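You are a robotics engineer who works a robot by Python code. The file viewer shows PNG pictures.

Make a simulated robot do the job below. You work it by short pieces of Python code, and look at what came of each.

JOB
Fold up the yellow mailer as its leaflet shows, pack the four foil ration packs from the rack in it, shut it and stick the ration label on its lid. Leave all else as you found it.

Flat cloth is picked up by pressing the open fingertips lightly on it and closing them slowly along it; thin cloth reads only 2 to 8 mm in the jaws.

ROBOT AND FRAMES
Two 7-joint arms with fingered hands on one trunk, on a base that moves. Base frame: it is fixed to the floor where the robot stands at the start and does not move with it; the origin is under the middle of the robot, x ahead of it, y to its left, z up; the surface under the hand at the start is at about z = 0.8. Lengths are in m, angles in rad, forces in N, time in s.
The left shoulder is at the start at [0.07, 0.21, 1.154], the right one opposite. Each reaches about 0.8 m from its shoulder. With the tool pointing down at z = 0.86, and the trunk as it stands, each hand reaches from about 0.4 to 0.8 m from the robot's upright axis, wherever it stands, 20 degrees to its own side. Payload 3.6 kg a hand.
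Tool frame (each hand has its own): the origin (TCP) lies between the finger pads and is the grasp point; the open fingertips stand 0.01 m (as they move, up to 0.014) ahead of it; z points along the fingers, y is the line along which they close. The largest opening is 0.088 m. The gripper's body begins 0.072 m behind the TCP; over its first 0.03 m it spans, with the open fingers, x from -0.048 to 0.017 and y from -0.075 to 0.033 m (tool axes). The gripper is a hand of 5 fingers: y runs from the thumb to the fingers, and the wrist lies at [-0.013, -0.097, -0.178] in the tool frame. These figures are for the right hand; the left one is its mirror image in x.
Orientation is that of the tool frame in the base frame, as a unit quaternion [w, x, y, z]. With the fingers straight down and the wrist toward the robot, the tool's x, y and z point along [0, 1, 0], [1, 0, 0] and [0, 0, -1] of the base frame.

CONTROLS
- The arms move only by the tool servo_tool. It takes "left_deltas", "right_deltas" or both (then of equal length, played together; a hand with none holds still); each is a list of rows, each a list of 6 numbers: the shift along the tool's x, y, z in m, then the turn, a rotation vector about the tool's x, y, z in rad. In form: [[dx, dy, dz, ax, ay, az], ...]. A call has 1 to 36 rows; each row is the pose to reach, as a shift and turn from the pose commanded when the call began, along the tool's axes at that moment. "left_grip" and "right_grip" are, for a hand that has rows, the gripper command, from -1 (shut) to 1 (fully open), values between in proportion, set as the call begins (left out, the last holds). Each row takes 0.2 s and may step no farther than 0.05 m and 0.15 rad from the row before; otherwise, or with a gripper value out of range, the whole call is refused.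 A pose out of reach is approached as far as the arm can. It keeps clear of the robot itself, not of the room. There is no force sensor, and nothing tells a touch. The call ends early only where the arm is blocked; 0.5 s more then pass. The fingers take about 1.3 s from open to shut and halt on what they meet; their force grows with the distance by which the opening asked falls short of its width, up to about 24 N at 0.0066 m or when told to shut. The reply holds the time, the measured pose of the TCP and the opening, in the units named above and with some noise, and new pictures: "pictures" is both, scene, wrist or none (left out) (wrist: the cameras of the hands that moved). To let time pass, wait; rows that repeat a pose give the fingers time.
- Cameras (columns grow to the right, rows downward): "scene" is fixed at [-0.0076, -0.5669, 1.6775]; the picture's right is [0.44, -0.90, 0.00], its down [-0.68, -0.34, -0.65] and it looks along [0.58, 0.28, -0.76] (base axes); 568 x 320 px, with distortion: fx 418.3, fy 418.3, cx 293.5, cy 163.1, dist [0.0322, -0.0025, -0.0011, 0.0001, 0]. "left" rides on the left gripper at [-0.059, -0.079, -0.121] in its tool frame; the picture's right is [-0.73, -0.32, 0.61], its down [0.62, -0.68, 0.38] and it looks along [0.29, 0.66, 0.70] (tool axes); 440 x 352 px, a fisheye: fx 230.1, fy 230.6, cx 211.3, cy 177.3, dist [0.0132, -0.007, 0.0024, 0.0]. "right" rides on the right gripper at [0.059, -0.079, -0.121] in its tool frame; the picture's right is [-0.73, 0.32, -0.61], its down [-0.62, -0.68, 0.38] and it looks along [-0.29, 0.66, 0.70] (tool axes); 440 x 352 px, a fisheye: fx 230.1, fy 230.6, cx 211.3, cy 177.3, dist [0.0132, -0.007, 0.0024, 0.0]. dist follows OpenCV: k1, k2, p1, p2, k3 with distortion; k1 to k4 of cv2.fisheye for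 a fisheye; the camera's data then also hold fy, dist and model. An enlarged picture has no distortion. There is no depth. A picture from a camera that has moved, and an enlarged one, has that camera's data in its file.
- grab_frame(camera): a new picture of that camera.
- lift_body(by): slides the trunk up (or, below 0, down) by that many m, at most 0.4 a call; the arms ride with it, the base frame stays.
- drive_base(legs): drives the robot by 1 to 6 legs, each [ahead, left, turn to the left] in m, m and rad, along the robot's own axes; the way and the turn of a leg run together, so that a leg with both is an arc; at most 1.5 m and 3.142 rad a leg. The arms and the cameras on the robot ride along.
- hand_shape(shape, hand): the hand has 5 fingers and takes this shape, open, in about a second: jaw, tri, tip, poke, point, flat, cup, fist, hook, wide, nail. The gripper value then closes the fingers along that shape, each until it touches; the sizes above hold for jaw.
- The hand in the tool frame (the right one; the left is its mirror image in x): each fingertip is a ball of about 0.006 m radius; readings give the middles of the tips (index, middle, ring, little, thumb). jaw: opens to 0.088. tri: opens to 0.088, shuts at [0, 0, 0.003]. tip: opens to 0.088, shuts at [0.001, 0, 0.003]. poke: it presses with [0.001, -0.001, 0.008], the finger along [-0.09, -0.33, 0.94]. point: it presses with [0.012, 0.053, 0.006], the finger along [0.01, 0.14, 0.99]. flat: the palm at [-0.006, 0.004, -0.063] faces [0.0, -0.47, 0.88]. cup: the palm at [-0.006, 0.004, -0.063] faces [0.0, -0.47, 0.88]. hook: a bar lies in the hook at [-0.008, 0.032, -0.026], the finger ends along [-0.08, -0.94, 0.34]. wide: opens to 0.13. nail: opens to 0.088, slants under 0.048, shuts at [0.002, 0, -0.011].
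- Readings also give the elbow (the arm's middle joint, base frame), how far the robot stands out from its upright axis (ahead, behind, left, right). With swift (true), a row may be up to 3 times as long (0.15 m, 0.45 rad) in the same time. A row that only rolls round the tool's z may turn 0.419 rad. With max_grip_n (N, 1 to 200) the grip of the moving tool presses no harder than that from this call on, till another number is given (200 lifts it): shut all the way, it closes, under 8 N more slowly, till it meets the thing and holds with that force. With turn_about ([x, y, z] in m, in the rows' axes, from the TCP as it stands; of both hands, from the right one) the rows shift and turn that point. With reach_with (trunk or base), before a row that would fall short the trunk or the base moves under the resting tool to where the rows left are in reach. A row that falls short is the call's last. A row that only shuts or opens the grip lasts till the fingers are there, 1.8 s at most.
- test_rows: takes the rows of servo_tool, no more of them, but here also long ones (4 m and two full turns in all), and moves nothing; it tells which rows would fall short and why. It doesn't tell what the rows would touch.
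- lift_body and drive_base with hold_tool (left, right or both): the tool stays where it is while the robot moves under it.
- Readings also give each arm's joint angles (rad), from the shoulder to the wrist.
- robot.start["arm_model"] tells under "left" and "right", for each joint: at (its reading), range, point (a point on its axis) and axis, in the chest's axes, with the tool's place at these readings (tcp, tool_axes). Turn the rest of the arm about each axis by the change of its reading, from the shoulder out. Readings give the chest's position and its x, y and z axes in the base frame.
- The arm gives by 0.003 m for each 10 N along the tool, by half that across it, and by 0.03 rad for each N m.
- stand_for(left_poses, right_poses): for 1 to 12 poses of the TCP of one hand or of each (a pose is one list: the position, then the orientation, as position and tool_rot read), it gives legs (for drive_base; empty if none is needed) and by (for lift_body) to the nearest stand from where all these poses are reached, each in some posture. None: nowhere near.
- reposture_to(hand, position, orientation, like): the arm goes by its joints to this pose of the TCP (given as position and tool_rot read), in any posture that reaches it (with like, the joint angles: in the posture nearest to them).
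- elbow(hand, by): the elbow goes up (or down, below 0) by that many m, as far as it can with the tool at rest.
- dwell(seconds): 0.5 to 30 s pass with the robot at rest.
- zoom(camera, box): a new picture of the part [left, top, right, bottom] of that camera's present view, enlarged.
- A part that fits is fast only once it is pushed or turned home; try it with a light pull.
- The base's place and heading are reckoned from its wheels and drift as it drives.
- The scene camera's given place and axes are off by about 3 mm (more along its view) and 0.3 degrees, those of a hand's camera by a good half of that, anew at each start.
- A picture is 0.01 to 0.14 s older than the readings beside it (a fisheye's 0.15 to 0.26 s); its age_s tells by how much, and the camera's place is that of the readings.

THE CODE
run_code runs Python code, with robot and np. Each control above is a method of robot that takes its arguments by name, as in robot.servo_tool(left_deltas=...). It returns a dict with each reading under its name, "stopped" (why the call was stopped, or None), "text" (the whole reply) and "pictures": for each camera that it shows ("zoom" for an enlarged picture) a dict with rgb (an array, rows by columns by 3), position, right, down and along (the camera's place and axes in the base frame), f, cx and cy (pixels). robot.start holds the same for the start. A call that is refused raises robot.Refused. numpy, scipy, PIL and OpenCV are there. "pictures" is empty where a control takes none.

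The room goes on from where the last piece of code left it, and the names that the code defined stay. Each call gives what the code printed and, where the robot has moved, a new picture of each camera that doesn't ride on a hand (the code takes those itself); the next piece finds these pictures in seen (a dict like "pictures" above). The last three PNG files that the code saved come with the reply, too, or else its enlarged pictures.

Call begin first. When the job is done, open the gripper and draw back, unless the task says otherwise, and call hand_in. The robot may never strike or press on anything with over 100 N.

Request:
begin()

```text
The code runs in /workdir/runs/start0.
time: 0.0
left_position: [0.563, -0.0833, 1.1786]
left_tool_rot: [-0.001, 0.707, 0.707, 0.0]
left_opening: 0.0878
left_shape: jaw
left_fingertips: [[-0.0045, 0.0484, 0.0023], [0.0088, 0.0506, 0.003], [0.0227, 0.0497, -0.0004], [0.036, 0.0483, -0.0159], [0.0001, -0.0502, 0.0012]]
left_joint angles: [2.142, 0.026, -1.712, 1.222, 1.548, -1.41, 1.203]
left_elbow: [0.3301, 0.1897, 1.3177]
right_position: [0.3464, -0.4031, 1.0661]
right_tool_rot: [-0.001, 0.707, 0.707, -0.001]
right_opening: 0.0874
right_shape: jaw
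right_fingertips: [[0.005, 0.049, 0.0015], [-0.009, 0.0495, 0.0033], [-0.0226, 0.0498, -0.0005], [-0.0355, 0.0482, -0.0162], [-0.0004, -0.0502, 0.0002]]
right_joint angles: [-1.098, 1.22, 1.571, 2.351, 1.499, -1.414, 0.435]
right_elbow: [0.0002, -0.5068, 1.115]
trunk travel left (down, up): [-0.69, 0.25]
robot x, y, heading: [0.0036, 0.0026, 0.0]
stands out: [0.627, 0.267, 0.267, 0.572]
chest position: [0.0031, -0.0034, 1.1533]
chest axes: [[1.0, 0.0, -0.002], [0.0, 1.0, 0.0018], [0.002, -0.0018, 1.0]]
at 0 s; pictures: scene
```

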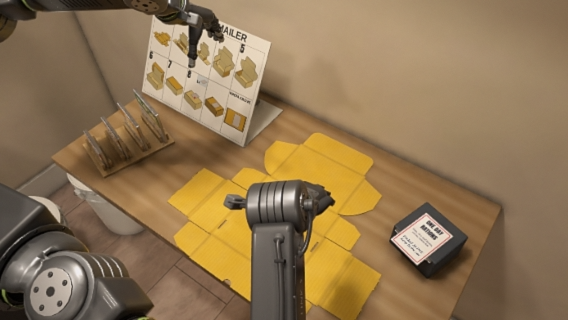

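```python
print(robot.start.keys())
print(robot.start['arm_model'])
r=robot.zoom(camera='scene',box=[130,0,290,150])
print(r['text'])
print({k:v for k,v in r['pictures']['zoom'].items() if k!='rgb'}, r['pictures']['zoom']['rgb'].shape)
```

```text
dict_keys(['stopped', 'text', 'time', 'left_position', 'left_tool_rot', 'left_opening', 'left_shape', 'left_fingertips', 'left_joint angles', 'left_elbow', 'right_position', 'right_tool_rot', 'right_opening', 'right_shape', 'right_fingertips', 'right_joint angles', 'right_elbow', 'trunk travel left (down, up)', 'robot x, y, heading', 'stands out', 'chest position', 'chest axes', 'pictures', 'arm_model'])
{'left': {'at': [2.14222, 0.02566, -1.71182, 1.22103, 1.54863, -1.41058, 1.20323], 'range': [[-1.15192, 2.96706], [-0.40143, 2.56563], [-2.56563, 2.56563], [0.03491, 2.51327], [-2.86234, 2.86234], [-1.41372, 1.41372], [-3.00197, 3.00197]], 'point': [[0.0677, 0.1445, 0.0], [0.0677, 0.2124, -0.0001], [0.145, 0.2149, 0.0498], [0.3282, 0.1918, 0.1632], [0.3855, 0.1166, 0.1874], [0.4607, -0.0658, 0.2052], [0.4939, -0.0659, 0.1613]], 'axis': [[0.0, -1.0, 0.0018], [-0.5424, 0.0015, 0.8401], [-0.8398, -0.0267, -0.5422], [0.534, 0.139, -0.834], [-0.3795, 0.9209, -0.0895], [-0.7436, -0.3611, -0.5628], [-0.6041, 0.0018, 0.7969]], 'slides': [False, False, False, False, False, False, False], 'tcp': [0.5581, -0.0788, 0.0277], 'tool_axes': [[-0.0004, 1.0, -0.0026], [1.0, 0.0004, 0.0028], [0.0028, -0.0026, -1.0]]}, 'right': {'at': [-1.09816, 1.21981, 1.57149, 2.35061, 1.49854, -1.41302, 0.43389], 'range': [[-1.15192, 2.96706], [-0.40143, 2.56563], [-2.56563, 2.56563], [0.03491, 2.51327], [-2.86234, 2.86234], [-1.41372, 1.41372], [-3.00197, 3.00197]], 'point': [[0.0677, -0.1402, 0.0005], [0.0677, -0.2082, 0.0007], [0.0396, -0.2946, -0.0136], [-0.0018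, -0.5063, -0.0345], [0.0843, -0.494, 0.0098], [0.2445, -0.4115, 0.0921], [0.2777, -0.4115, 0.0482]], 'axis': [[0.0, -1.0, 0.0018], [-0.457, 0.0016, 0.8895], [-0.3058, -0.9393, -0.1554], [-0.4575, 0.0019, 0.8892], [0.8087, 0.4166, 0.4153], [0.3357, -0.9066, 0.2558], [0.6041, -0.0011, -0.7969]], 'slides': [False, False, False, False, False, False, False], 'tcp': [0.3419, -0.3991, -0.0855], 'tool_axes': [[-0.0007, 1.0, -0.002], [1.0, 0.0007, 0.0029], [0.0029, -0.002, -1.0]]}}
2.14 times; it has an f, cx and cy of its own
{'position': array([-0.0076, -0.5669,  1.6775]), 'right': array([ 0.4397, -0.8982,  0.    ]), 'down': array([-0.6845, -0.3351, -0.6474]), 'along': array([ 0.5815,  0.2846, -0.7621]), 'f': 894.8, 'cx': 461.6, 'cy': 346.8, 'age_s': 0.042} (319, 568, 3)
at 0 s; pictures: 002_zoom.png
```

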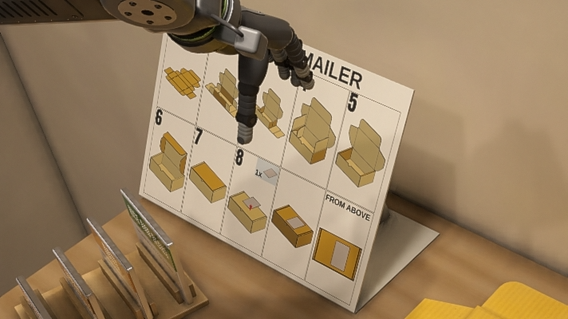

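```python
import numpy as np, cv2, time
from PIL import Image
from scipy.spatial.transform import Rotation as Rot
np.set_printoptions(precision=4,suppress=True,linewidth=150)
def save(p,name,scale=1):
    im=Image.fromarray(np.asarray(p['rgb'] if isinstance(p,dict) else p).astype(np.uint8))
    if scale!=1: im=im.resize((int(im.width*scale),int(im.height*scale)),Image.LANCZOS)
    im.save(name+'.png')
for c in ['left','right']:
    r=robot.grab_frame(camera=c); p=r['pictures'][c]; save(p,c,2)
    print({k:v for k,v in p.items() if k!='rgb'})
print(r['text'])
print(r.keys())
```

```text
{'position': array([ 0.4839, -0.1423,  1.3005]), 'right': array([-0.3219, -0.726 , -0.6078]), 'down': array([-0.6813,  0.6234, -0.3837]), 'along': array([ 0.6574,  0.2906, -0.6953]), 'f': 230.1, 'cx': 211.3, 'cy': 177.3, 'fy': 230.6, 'dist': array([ 0.0132, -0.007 ,  0.0024,  0.    ]), 'model': 'fisheye', 'age_s': 0.176}
{'position': array([ 0.2664, -0.3446,  1.1872]), 'right': array([ 0.3251, -0.7267,  0.6052]), 'down': array([-0.6802, -0.6243, -0.3842]), 'along': array([ 0.6569, -0.2868, -0.6972]), 'f': 230.1, 'cx': 211.3, 'cy': 177.3, 'fy': 230.6, 'dist': array([ 0.0132, -0.007 ,  0.0024,  0.    ]), 'model': 'fisheye', 'age_s': 0.201}
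taken
dict_keys(['stopped', 'text', 'taken', 'pictures'])
at 0 s; pictures: left.png, right.png
```

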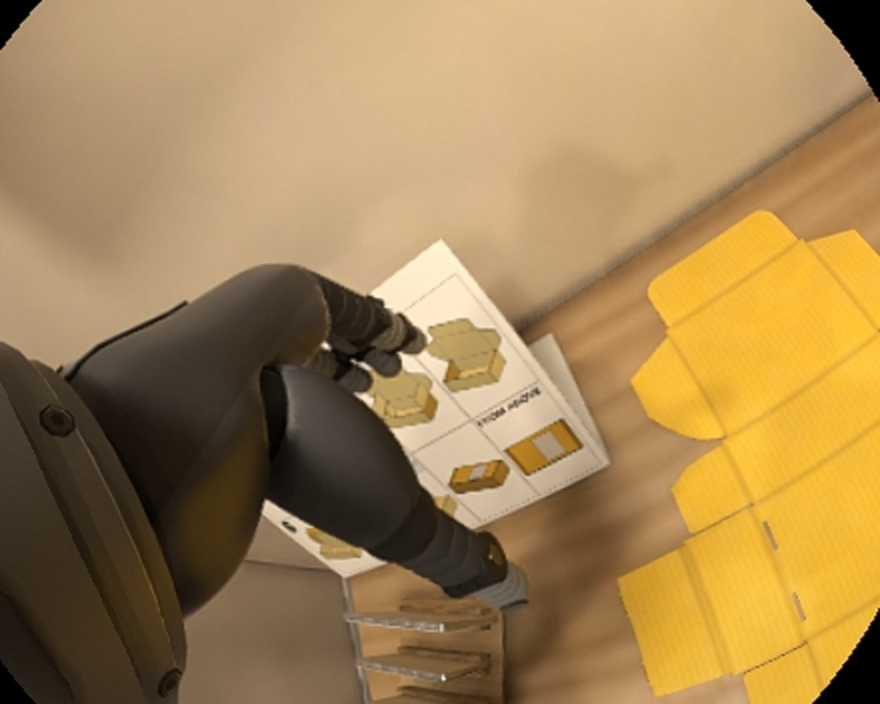

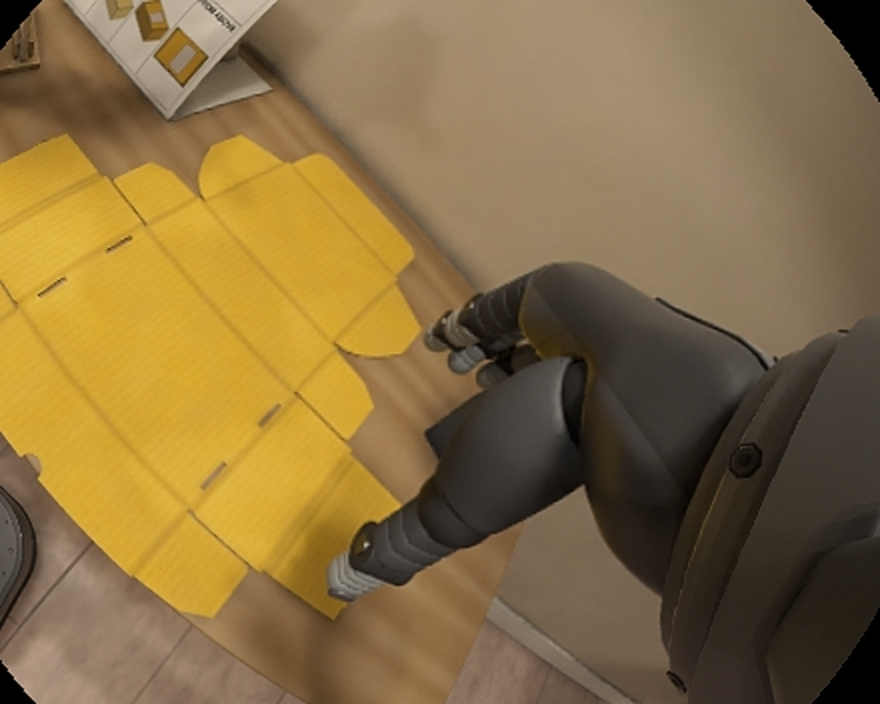

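```python
def q2R(q): return Rot.from_quat([q[1],q[2],q[3],q[0]]).as_matrix()
def R2q(R):
    x,y,z,w=Rot.from_matrix(R).as_quat(); return [float(w),float(x),float(y),float(z)]
def U(v): v=np.array(v,float); return v/np.linalg.norm(v)
def rv(axis,ang): return Rot.from_rotvec(U(axis)*ang).as_matrix()
S={'last':robot.start}
CMD={h:(np.array(robot.start[h+'_position']),q2R(robot.start[h+'_tool_rot'])) for h in ['left','right']}
def meas(h,r=None):
    r=r or S['last']; return np.array(r[h+'_position']),q2R(r[h+'_tool_rot'])
def sync(h=None):
    for k in ([h] if h else ['left','right']): CMD[k]=meas(k)
def upd(r):
    if 'left_position' in r: S['last']=r
    return r
def interp(p0,R0,p1,R1,n):
    w=Rot.from_matrix(R0.T@R1).as_rotvec()
    return [(p0+(p1-p0)*i/n, R0@Rot.from_rotvec(w*i/n).as_matrix()) for i in range(1,n+1)]
def nsteps(p0,R0,p1,R1,ds,da):
    return max(1,int(np.ceil(max(np.linalg.norm(p1-p0)/ds,np.linalg.norm(Rot.from_matrix(R0.T@R1).as_rotvec())/da)-1e-6)))
def densify(h,wps,ds=0.04,da=0.12):
    p0,R0=CMD[h]; out=[]
    for p,R in wps:
        p=np.array(p,float); R=R0 if R is None else R
        out+=interp(p0,R0,p,R,nsteps(p0,R0,p,R,ds,da)); p0,R0=p,R
    return out
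def rows_of(h,poses):
    p0,R0=CMD[h]
    return [[float(v) for v in list(R0.T@(p-p0))+list(Rot.from_matrix(R0.T@R).as_rotvec())] for p,R in poses]
def play(L=None,Rr=None,lg=None,rg=None,quiet=False,**kw):
    P={}
    if L: P['left']=list(L)
    if Rr: P['right']=list(Rr)
    n=max(len(v) for v in P.values())
    for h in P: P[h]+= [P[h][-1]]*(n-len(P[h]))
    for i in range(0,n,36):
        a=dict(kw)
        for h in P:
            a[h+'_deltas']=rows_of(h,P[h][i:i+36])
            g=lg if h=='left' else rg
            if g is not None: a[h+'_grip']=float(g)
        r=upd(robot.servo_tool(**a))
        for h in P: CMD[h]=P[h][i:i+36][-1]
        if r['stopped']:
            print('STOPPED',r['stopped']); 
            for h in P: sync(h)
            break
    if not quiet:
        for h in P:
            p,R=meas(h); print(h,'at',p,'err',p-CMD[h][0],'rot err',Rot.from_matrix(R@CMD[h][1].T).as_rotvec().round(3),'open',r[h+'_opening'],'t',r['time'])
    return r
def go(h,p=None,R=None,g=None,ds=0.04,da=0.12,**kw):
    p=CMD[h][0] if p is None else p
    return path(h,[(p,R)],g,ds,da,**kw)
def path(h,wps,g=None,ds=0.04,da=0.12,**kw):
    ps=densify(h,wps,ds,da)
    return play(L=ps,lg=g,**kw) if h=='left' else play(Rr=ps,rg=g,**kw)
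def test(h,wps):
    r=robot.test_rows(**{h+'_deltas':rows_of(h,[(np.array(p,float),R) for p,R in wps])}); return r['text']
RD=np.array([[0,1,0],[1,0,0],[0,0,-1.]]).T
def cam_R(p): return np.array([p['right'],p['down'],p['along']])
def project(p,X):
    X=np.atleast_2d(np.array(X,float)); Xc=(X-p['position'])@cam_R(p).T
    K=np.array([[p['f'],0,p['cx']],[0,p.get('fy',p['f']),p['cy']],[0,0,1]])
    if p.get('model')=='fisheye':
        r=np.hypot(Xc[:,0],Xc[:,1]); th=np.arctan2(r,Xc[:,2]); k=p['dist']
        td=th*(1+k[0]*th**2+k[1]*th**4+k[2]*th**6+k[3]*th**8)
        return np.stack([K[0,0]*td*Xc[:,0]/r+K[0,2],K[1,1]*td*Xc[:,1]/r+K[1,2]],1)
    d=np.array(p.get('dist',np.zeros(5)),float)
    return cv2.projectPoints(Xc.reshape(-1,1,3),np.zeros(3),np.zeros(3),K,d)[0].reshape(-1,2)
def ray(p,uv):
    K=np.array([[p['f'],0,p['cx']],[0,p.get('fy',p['f']),p['cy']],[0,0,1]])
    uv=np.array(uv,float).reshape(-1,1,2)
    if p.get('model')=='fisheye': n=cv2.fisheye.undistortPoints(uv,K,np.array(p['dist'],float))
    else: n=cv2.undistortPoints(uv,K,np.array(p.get('dist',np.zeros(5)),float))
    n=n.reshape(-1,2); d=np.c_[n,np.ones(len(n))]@cam_R(p)
    return d/np.linalg.norm(d,axis=1,keepdims=True)
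def onz(p,uv,z):
    d=ray(p,uv); t=(z-p['position'][2])/d[:,2]; return p['position']+d*t[:,None]
def tri(obs):
    A=np.zeros((3,3));b=np.zeros(3)
    for p,uv in obs:
        d=ray(p,uv)[0]; M=np.eye(3)-np.outer(d,d); A+=M; b+=M@p['position']
    X=np.linalg.solve(A,b)
    return X,[float(np.linalg.norm(np.cross(X-p['position'],ray(p,uv)[0]))) for p,uv in obs]
def grab(c): return robot.grab_frame(camera=c)['pictures'][c]
def zoom(c,box): return robot.zoom(camera=c,box=[int(b) for b in box])['pictures']['zoom']
def ortho(p,x0,x1,y0,y1,z,res=0.001,grid=0.05):
    # top view: up=+x, left=+y
    xs=np.arange(x1,x0,-res); ys=np.arange(y1,y0,-res)
    XX,YY=np.meshgrid(xs,ys,indexing='ij')
    uv=project(p,np.c_[XX.ravel(),YY.ravel(),np.full(XX.size,z)]).reshape(len(xs),len(ys),2).astype(np.float32)
    im=cv2.remap(np.ascontiguousarray(p['rgb']),uv[...,0],uv[...,1],cv2.INTER_CUBIC)
    if grid:
        for x in np.arange(np.ceil(x0/grid)*grid,x1,grid):
            i=int(round((x1-x)/res)); cv2.putText(im,'%.2f'%x,(0,i+4),0,0.4,(255,255,255),1)
            for y in np.arange(np.ceil(y0/grid)*grid,y1,grid):
                j=int(round((y1-y)/res)); cv2.drawMarker(im,(j,i),(0,0,255),cv2.MARKER_CROSS,5,1)
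        for y in np.arange(np.ceil(y0/grid)*grid,y1,grid):
            j=int(round((y1-y)/res)); cv2.putText(im,'%.2f'%y,(j-16,12),0,0.4,(255,255,255),1)
    return im
P0={'left':grab('left'),'right':grab('right')}
print(test('left',[([0.40,0.05,1.2],RD)]))
print(test('right',[([0.25,-0.62,1.0],RD)]))
save(ortho(P0['right'],0.2,0.9,-0.7,0.2,0.8),'o1')
save(ortho(P0['left'],0.2,0.9,-0.7,0.2,0.8),'o2')
save(ortho(robot.start['pictures']['scene'],0.1,0.9,-0.8,0.5,0.8),'o3')
```

```text
every row is in reach
left fingertips at the last pose, as now bent (base frame): [[0.447, 0.046, 1.199], [0.448, 0.06, 1.198], [0.448, 0.074, 1.201], [0.446, 0.087, 1.217], [0.348, 0.051, 1.2]]
every row is in reach
right fingertips at the last pose, as now bent (base frame): [[0.298, -0.614, 0.998], [0.299, -0.628, 0.997], [0.299, -0.642, 1.0], [0.297, -0.655, 1.016], [0.199, -0.619, 0.999]]
at 0 s; pictures: scene, o1.png, o2.png, o3.png
```

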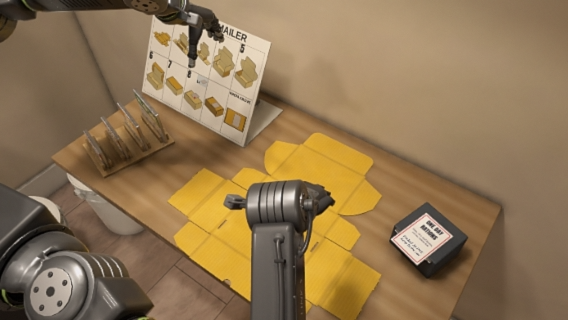

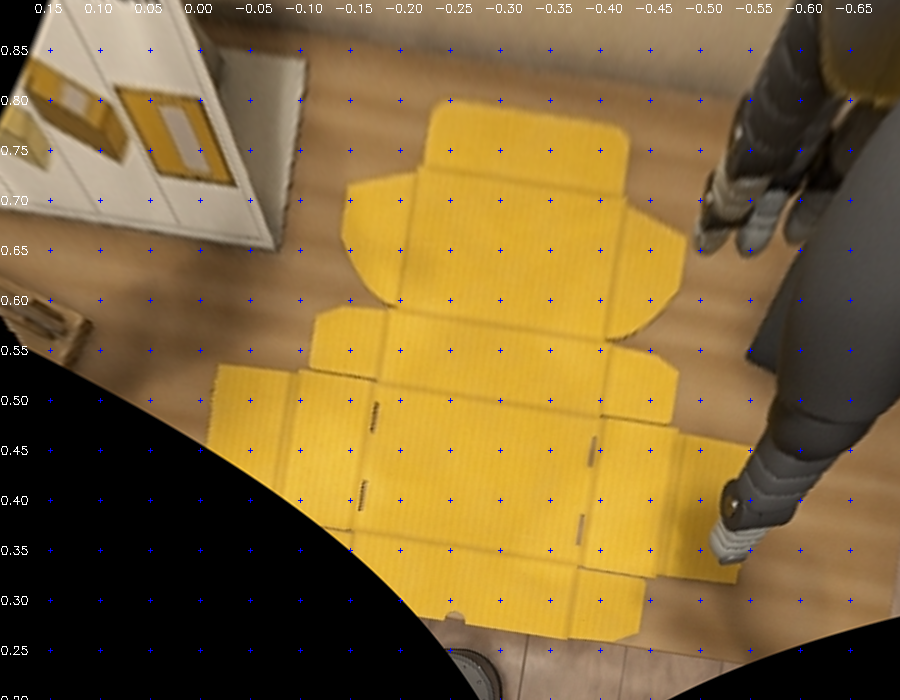

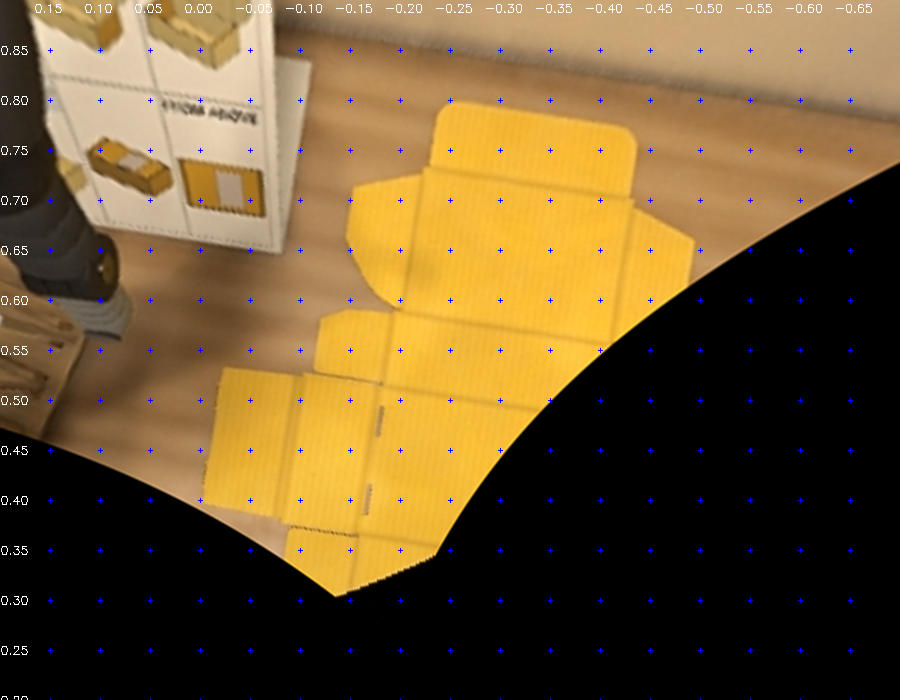

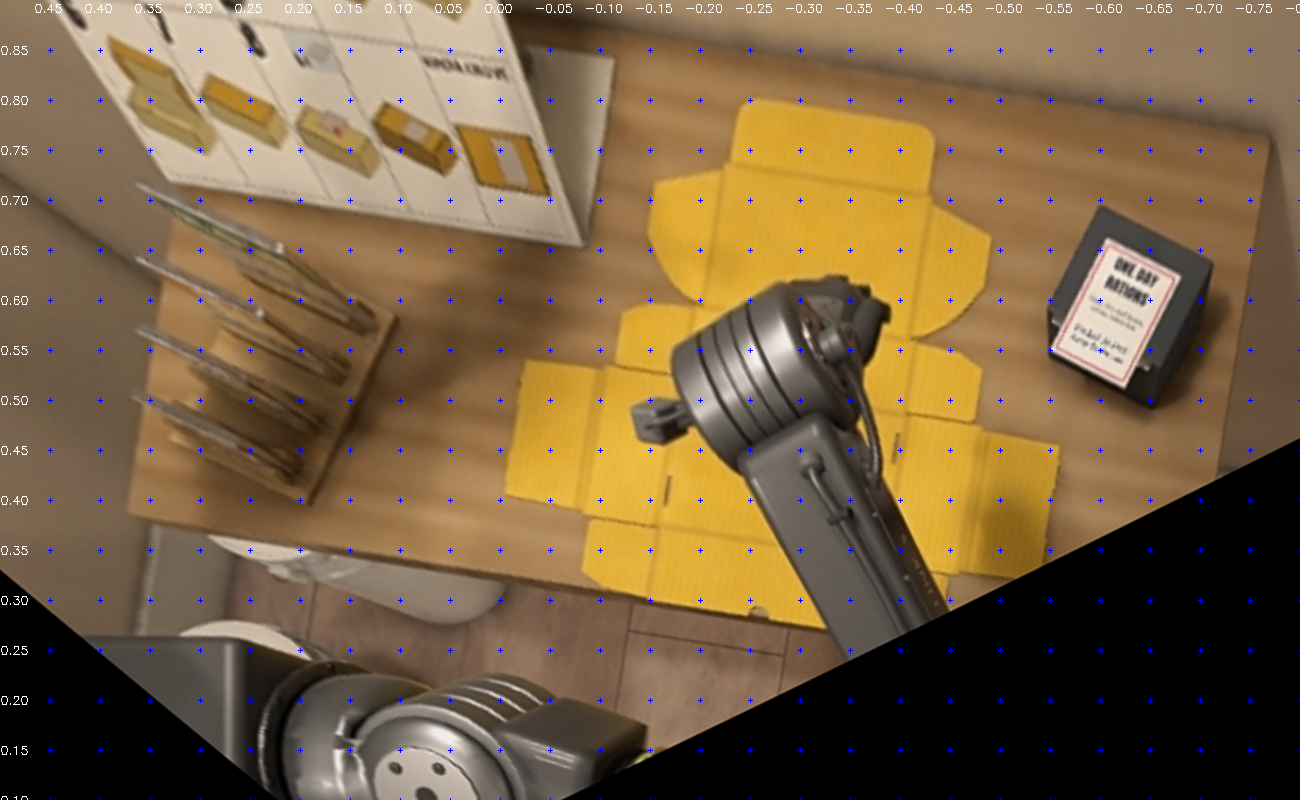

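```python
Rl=rv([0,1,0],-0.45)@RD
print(test('left',[([0.48,0.25,1.12],Rl)]))
go('left',[0.48,0.25,1.12],Rl)
go('right',[0.2,-0.68,0.98],rv([0,0,1],-0.3)@RD)
p=grab('left'); save(p,'left',2)
z1=zoom('scene',[140,15,275,85]); save(z1,'z1',2)
z2=zoom('scene',[135,55,265,140]); save(z2,'z2',2)
```

```text
every row is in reach
left fingertips at the last pose, as now bent (base frame): [[0.523, 0.246, 1.14], [0.525, 0.26, 1.139], [0.523, 0.274, 1.142], [0.515, 0.287, 1.156], [0.434, 0.251, 1.098]]
left at [0.4776 0.2489 1.1241] err [-0.0024 -0.0011  0.0041] rot err [-0.003  0.002  0.001] open 0.0878 t 3.2
right at [ 0.2017 -0.6768  0.9821] err [0.0017 0.0032 0.0021] rot err [ 0.001 -0.002  0.003] open 0.0874 t 6.3
at 6 s; pictures: scene, left.png, z1.png, z2.png
```

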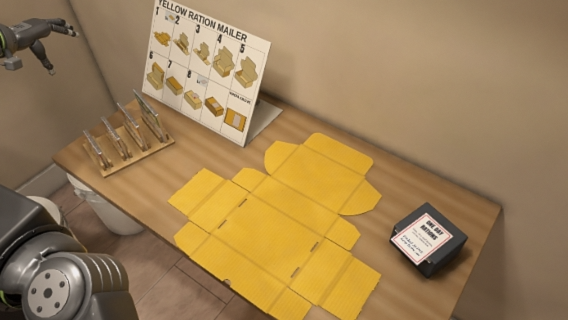

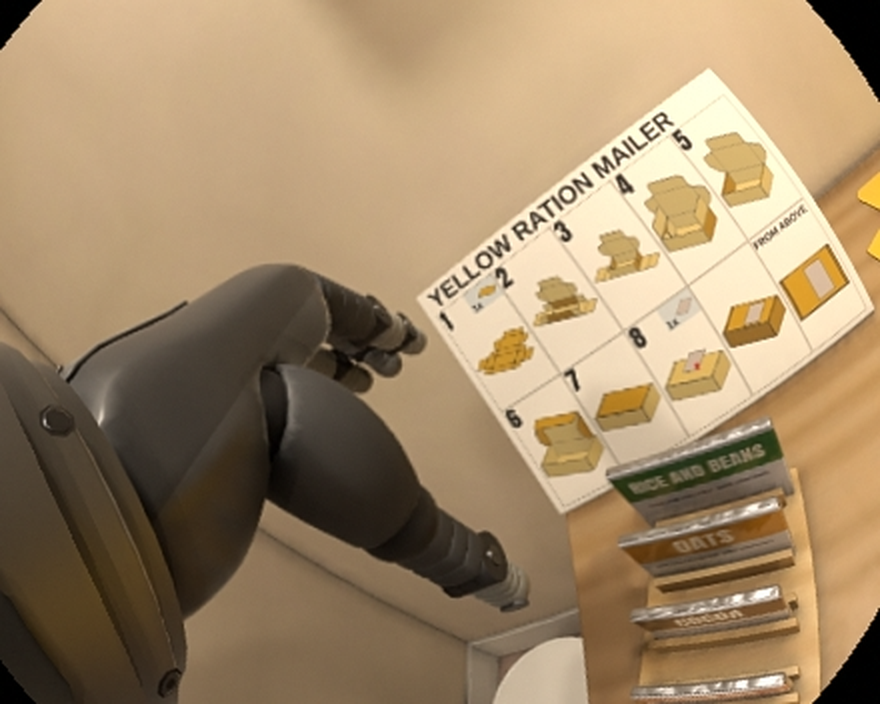

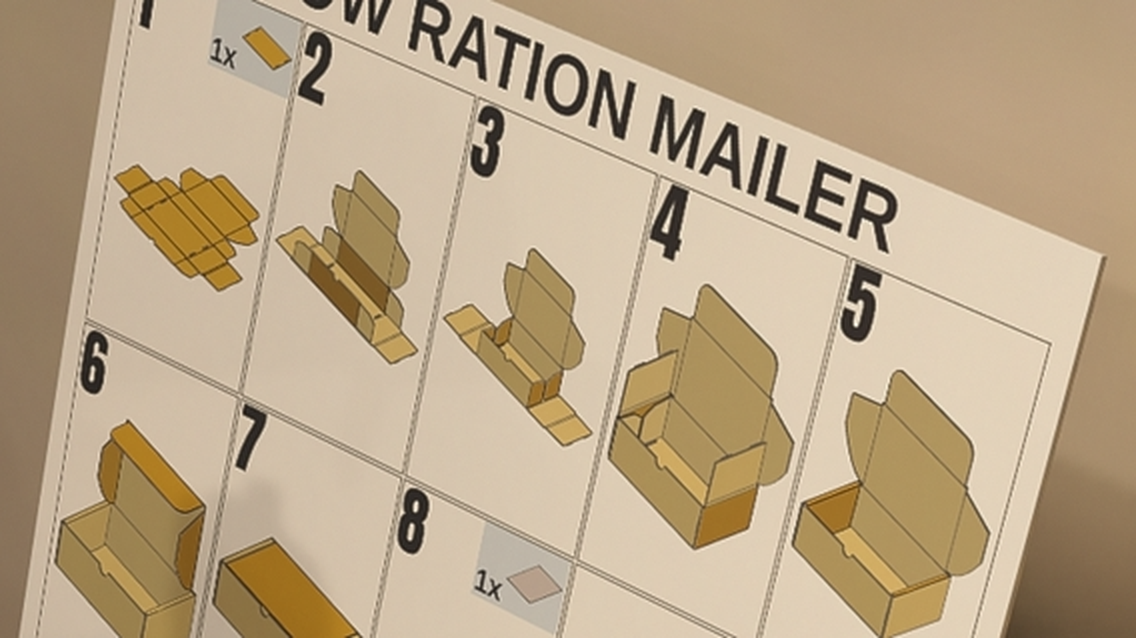

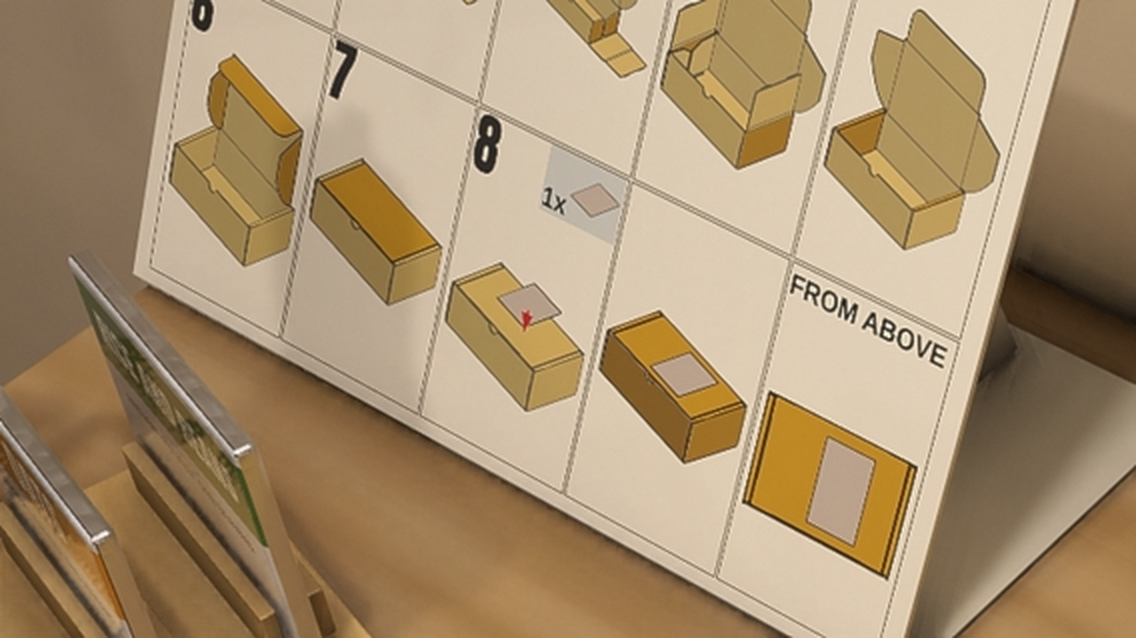

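```python
def upright(p,ang,scale=2):
    im=Image.fromarray(p['rgb']).resize((int(p['rgb'].shape[1]*scale),int(p['rgb'].shape[0]*scale)),Image.LANCZOS).rotate(ang,Image.BICUBIC,expand=False); return np.array(im)
save(upright(zoom('left',[255,95,345,175]),-30),'z1')
save(upright(zoom('left',[310,50,400,135]),-30),'z2')
save(upright(zoom('left',[325,105,435,205]),-30),'z3')
```

```text
at 6 s; pictures: z1.png, z2.png, z3.png
```

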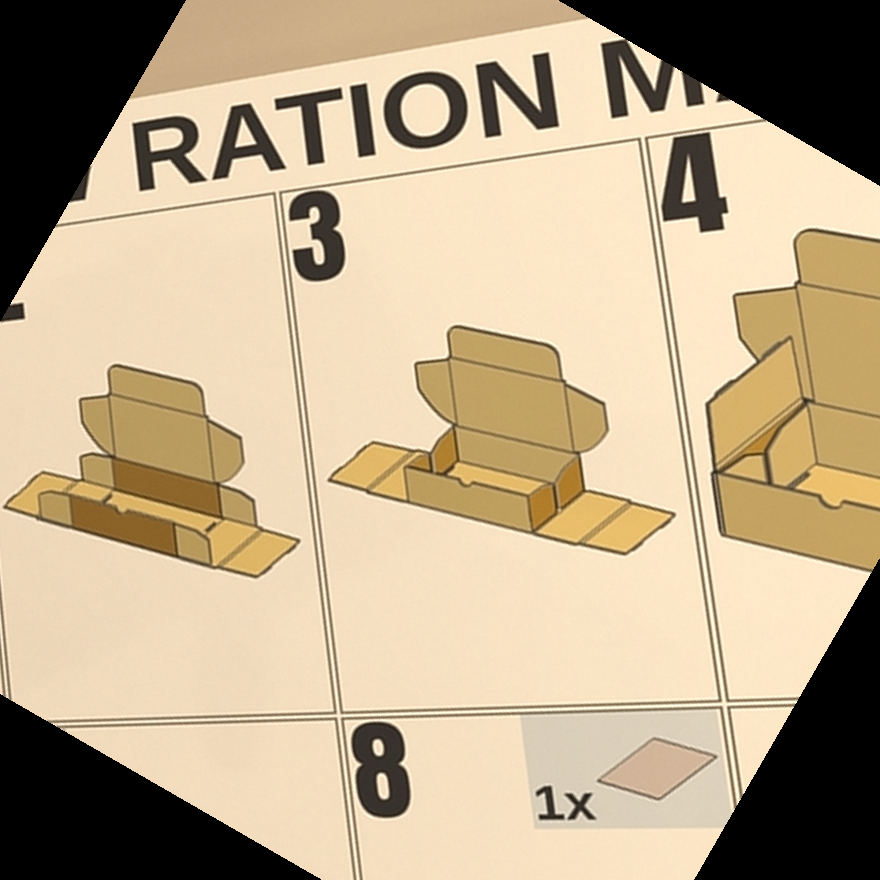

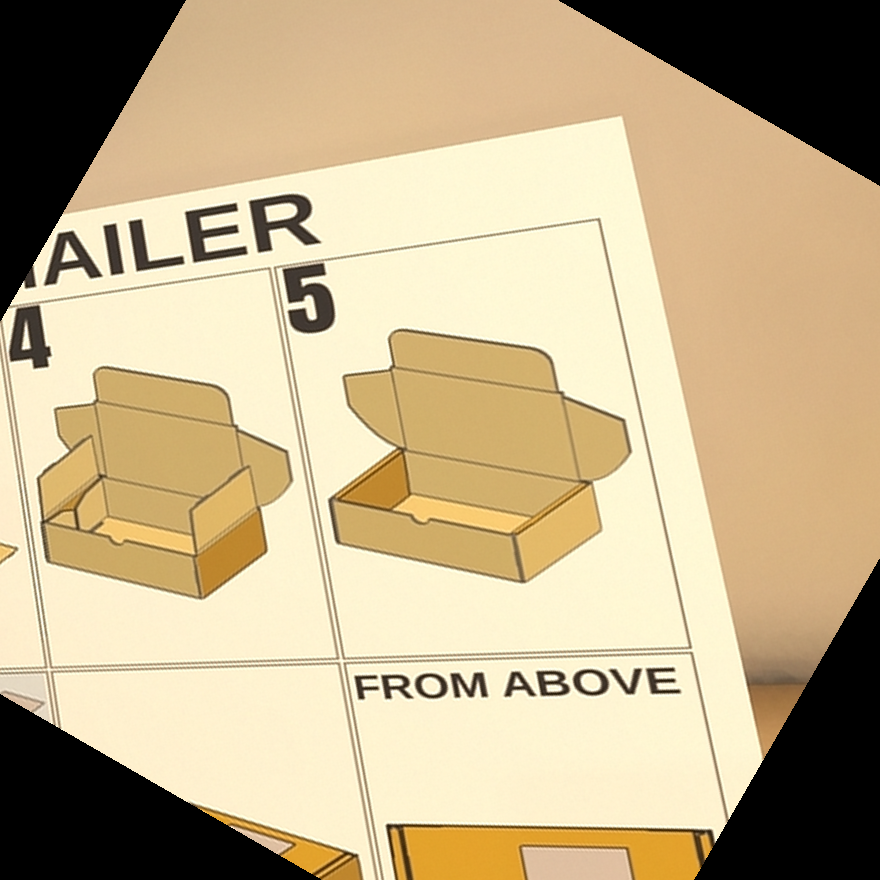

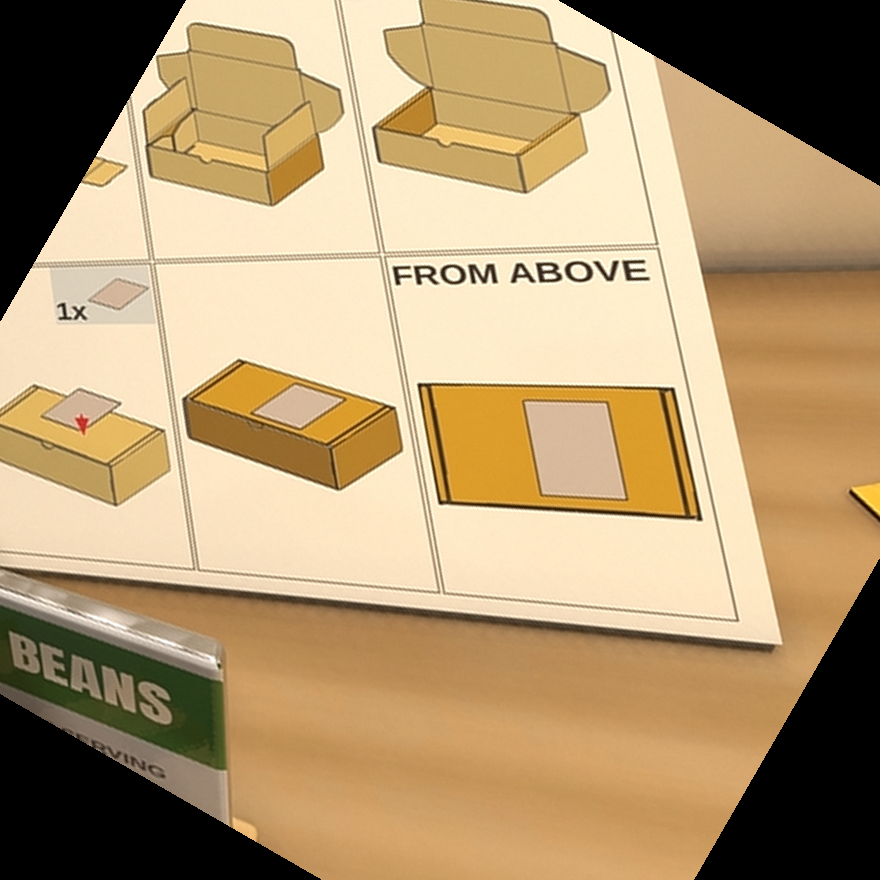

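```python
za=zoom('scene',[160,125,390,320]); 
save(ortho(za,0.22,0.85,-0.62,0.05,0.802,res=0.0006),'o1')
zb=zoom('scene',[370,190,490,290]); save(zb,'z2',2)
zc=zoom('scene',[65,80,195,185]); save(zc,'z3',2)
```

```text
at 6 s; pictures: o1.png, z2.png, z3.png
```

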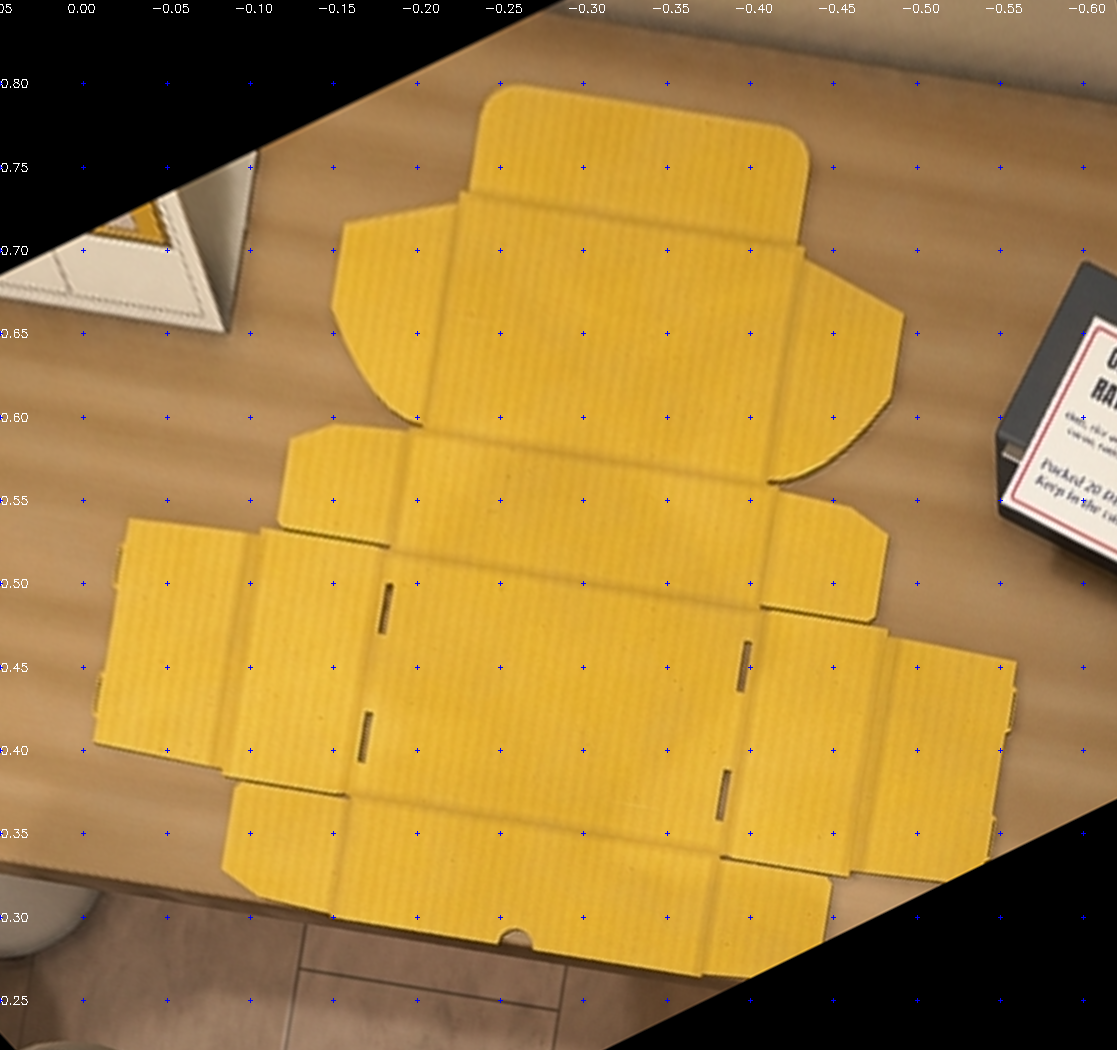

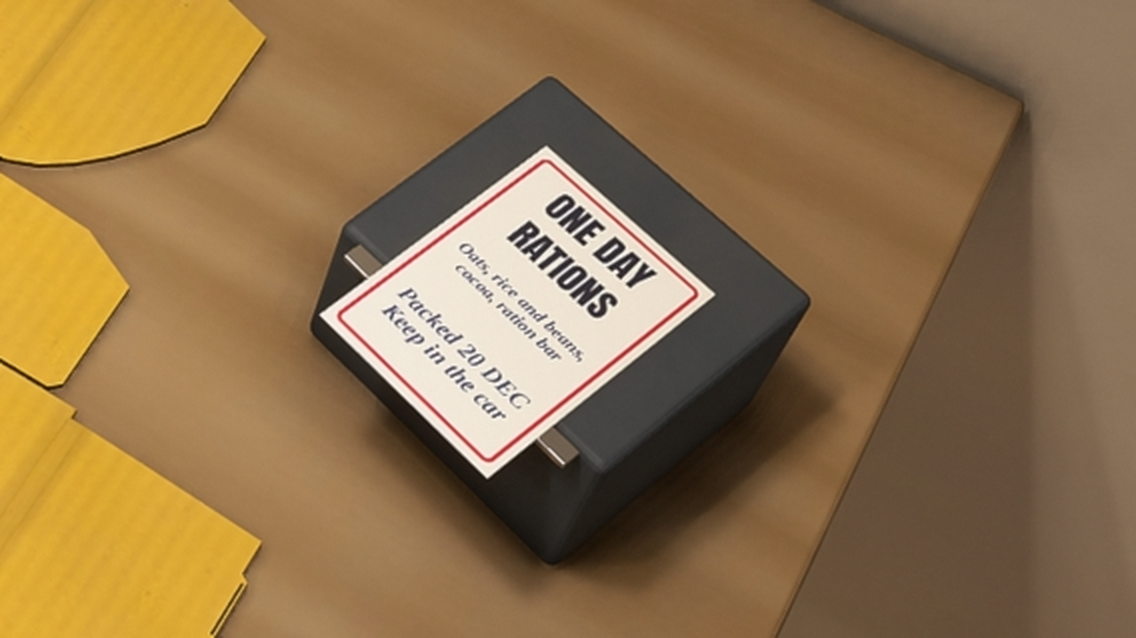

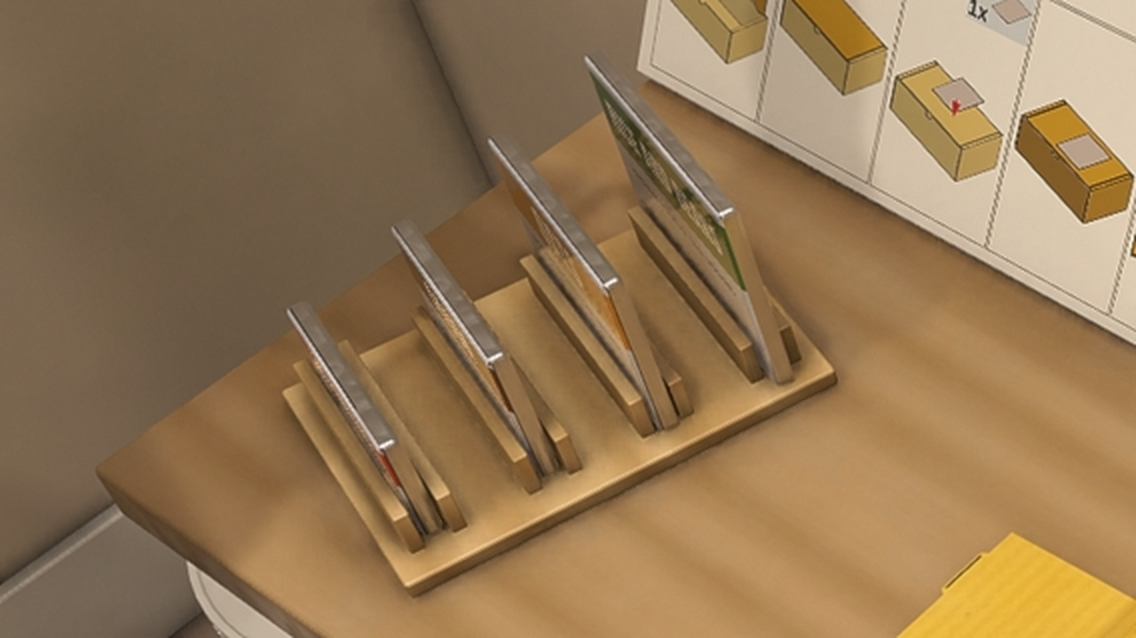

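```python
SC0=za
r=upd(robot.lift_body(by=0.12)); sync()
r=upd(robot.drive_base(legs=[[-0.07,-0.2,0.0]])); print(r['stopped'])
r=upd(robot.drive_base(legs=[[0,0,-0.155]])); sync(); print(r['text'])
```

```text
None
time: 11.9
left_position: [0.4411, -0.0262, 1.2433]
left_tool_rot: [0.171, 0.738, 0.636, 0.145]
left_opening: 0.0878
left_shape: jaw
left_fingertips: [[-0.0045, 0.0484, 0.0023], [0.0088, 0.0506, 0.003], [0.0227, 0.0497, -0.0004], [0.036, 0.0483, -0.0159], [0.0001, -0.0502, 0.0012]]
left_joint angles: [2.471, 1.319, -2.166, 2.431, 0.894, -1.136, 1.286]
left_elbow: [0.1488, 0.2732, 1.3444]
right_position: [0.0267, -0.8998, 1.1022]
right_tool_rot: [0.001, 0.847, 0.532, 0.001]
right_opening: 0.0875
right_shape: jaw
right_fingertips: [[0.005, 0.049, 0.0015], [-0.009, 0.0495, 0.0033], [-0.0226, 0.0498, -0.0005], [-0.0355, 0.0482, -0.0162], [-0.0004, -0.0502, 0.0002]]
right_joint angles: [-1.087, 0.853, 1.541, 1.635, 1.513, -1.321, -0.394]
right_elbow: [-0.231, -0.6438, 1.1886]
trunk travel left (down, up): [-0.81, 0.13]
robot x, y, heading: [-0.0727, -0.2005, -0.153]
stands out: [0.532, 0.267, 0.57, 0.733]
chest position: [-0.0684, -0.201, 1.2734]
chest axes: [[0.9884, -0.1516, -0.0008], [0.1516, 0.9884, 0.0003], [0.0007, -0.0004, 1.0]]
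at 12 s; pictures: scene
```

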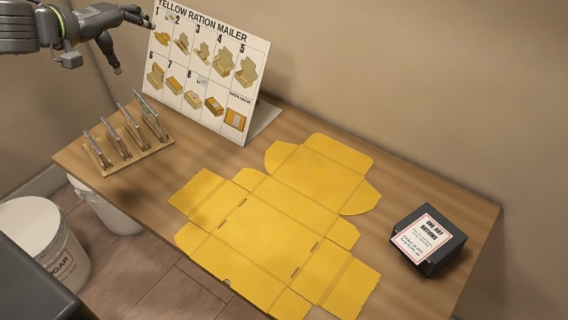

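```python
from scipy.optimize import least_squares
AM=robot.start['arm_model']
def fk(h,q,chest=None):
    m=AM[h]; T=np.eye(4); pts=[]
    for i in range(7):
        pt=np.array(m['point'][i]); pts.append(T[:3,:3]@pt+T[:3,3])
        R=Rot.from_rotvec(U(m['axis'][i])*(q[i]-m['at'][i])).as_matrix()
        A=np.eye(4);A[:3,:3]=R;A[:3,3]=pt-R@pt; T=T@A
    p=T[:3,:3]@np.array(m['tcp'])+T[:3,3]; R=T[:3,:3]@np.array(m['tool_axes']).T
    cp,cR=chest or (np.array(S['last']['chest position']),np.array(S['last']['chest axes']).T)
    return cp+cR@p,cR@R,np.array([cp+cR@x for x in pts])
for h in ['left','right']:
    p,R,pts=fk(h,S['last'][h+'_joint angles']); print(p-meas(h)[0],Rot.from_matrix(R@meas(h)[1].T).as_rotvec()); print(pts)
def ik(h,p,R,q0=None,dz=0,dx=0,margin=0.03,tries=1):
    cR=np.array(S['last']['chest axes']).T; ch=(np.array(S['last']['chest position'])+[0,0,dz]+cR[:,0]*dx,cR)
    rg=np.array(AM[h]['range']); lo,hi=rg[:,0]+margin,rg[:,1]-margin
    q0=np.array(S['last'][h+'_joint angles'] if q0 is None else q0); best=None
    for t in range(tries):
        qs=np.clip(q0 if t==0 else np.random.uniform(lo,hi),lo+1e-4,hi-1e-4)
        def f(q):
            pp,RR,_=fk(h,q,ch); return np.r_[pp-p,0.3*Rot.from_matrix(RR@R.T).as_rotvec(),0.001*(q-qs)]
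        s=least_squares(f,qs,bounds=(lo,hi),max_nfev=40); e=np.linalg.norm(s.fun[:6])
        if best is None or e<best[1]: best=(s.x,e)
        if e<0.002: break
    return best
BOX={'o':np.array([0.429,-0.283,0.800]),'yaw':-0.155}
def BR(): return rv([0,0,1],BOX['yaw'])
def B(x,y=None,z=None):
    v=np.array(x,float) if y is None else np.array([x,y,z],float); return v@BR().T+BOX['o']
def toB(p): return (np.array(p)-BOX['o'])@BR()
def TR(z,y):
    # tool rotation from z and (approx) y given in box axes
    z=U(z); y=np.array(y,float); y=U(y-z*(y@z)); return BR()@np.array([np.cross(y,z),y,z]).T
def orthoB(p,x0,x1,y0,y1,z=0.0025,res=0.0006,grid=0.02):
    xs=np.arange(x1,x0,-res); ys=np.arange(y1,y0,-res)
    XX,YY=np.meshgrid(xs,ys,indexing='ij')
    uv=project(p,B(np.c_[XX.ravel(),YY.ravel(),np.full(XX.size,z)])).reshape(len(xs),len(ys),2).astype(np.float32)
    im=cv2.remap(np.ascontiguousarray(p['rgb']),uv[...,0],uv[...,1],cv2.INTER_CUBIC)
    if grid:
        for x in np.arange(np.ceil(x0/grid)*grid,x1,grid):
            i=int(round((x1-x)/res)); cv2.putText(im,'%d'%round(x*1000),(0,i+4),0,0.4,(255,255,255),1)
            for y in np.arange(np.ceil(y0/grid)*grid,y1,grid):
                j=int(round((y1-y)/res)); cv2.drawMarker(im,(j,i),(0,0,255),cv2.MARKER_CROSS,3,1)
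        for k,y in enumerate(np.arange(np.ceil(y0/grid)*grid,y1,grid)):
            j=int(round((y1-y)/res)); cv2.putText(im,'%d'%round(y*1000),(j-14,12+12*(k%2)),0,0.4,(255,255,255),1)
    return im
Rlook=TR([1,0.55,-0.35],[0.3,-1,0])
print(test('right',[(B(-0.2,-0.4,0.2),TR([0.5,0,-1],[1,-0.5,0])),(B(-0.12,-0.12,0.06),TR([1,0.7,-0.35],[0.3,-1,0]))]))
```

```text
[-0.0021  0.0025  0.0005] [0.0014 0.001  0.0003]
[[ 0.0204 -0.0684  1.2734]
 [ 0.0307 -0.0013  1.2733]
 [ 0.0583  0.0847  1.2911]
 [ 0.1487  0.2752  1.3409]
 [ 0.2073  0.1983  1.3542]
 [ 0.278   0.0134  1.3615]
 [ 0.3264  0.0061  1.3363]]
[-0.0008  0.0015  0.0022] [-0.0016 -0.0006  0.0007]
[[-0.0227 -0.3498  1.2738]
 [-0.033  -0.417   1.274 ]
 [-0.0964 -0.4775  1.2459]
 [-0.2278 -0.6404  1.1897]
 [-0.1895 -0.7269  1.2135]
 [-0.0676 -0.8673  1.2818]
 [-0.0375 -0.8817  1.238 ]]
right hand would fall short: row 1, 2 (row 1: joint 4 at its end (1 is at the shoulder); short by 0.019 m and 0.035 rad; another posture of the arm reaches the last pose; with reach_with the robot looks for a place from which the rows are in reach)
right fingertips at the last pose, as now bent (base frame): [[0.314, -0.427, 0.86], [0.312, -0.428, 0.846], [0.305, -0.43, 0.834], [0.287, -0.435, 0.826], [0.271, -0.338, 0.864]]
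at 12 s; pictures: scene
```

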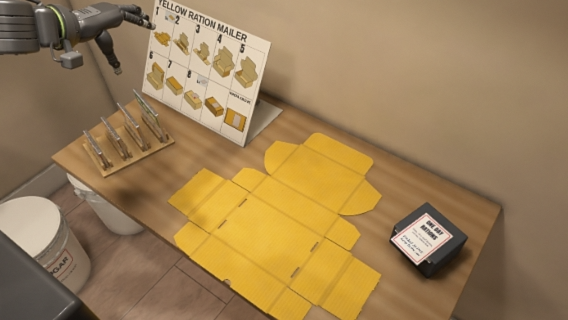

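```python
Rt=TR([0.3,0.5,-1],[1,0.6,0])
wps=[(B(-0.08,-0.45,0.25),TR([0,0,-1],[1,0,0])),(B(-0.02,-0.27,0.13),Rt)]
print(test('right',wps))
path('right',wps)
p=grab('right'); save(p,'right',2)
save(zoom('scene',[250,150,480,320]),'z1',2)
print(S['last']['right_joint angles'])
```

```text
right hand would fall short: row 2 (row 2: joint 1 at its end (1 is at the shoulder); short by 0.068 m and 0.209 rad; another posture of the arm reaches the last pose; with reach_with the robot looks for a place from which the rows are in reach)
right fingertips at the last pose, as now bent (base frame): [[0.408, -0.531, 0.951], [0.415, -0.542, 0.946], [0.419, -0.556, 0.945], [0.416, -0.574, 0.955], [0.323, -0.558, 0.908]]
right at [ 0.3596 -0.5566  0.9381] err [-0.008  -0.0099  0.0081] rot err [-0.011  0.024 -0.028] open 0.0876 t 15.8
[-1.159, 2.274, 0.023, 1.836, 1.705, 0.766, 0.258]
at 16 s; pictures: scene, right.png, z1.png
```

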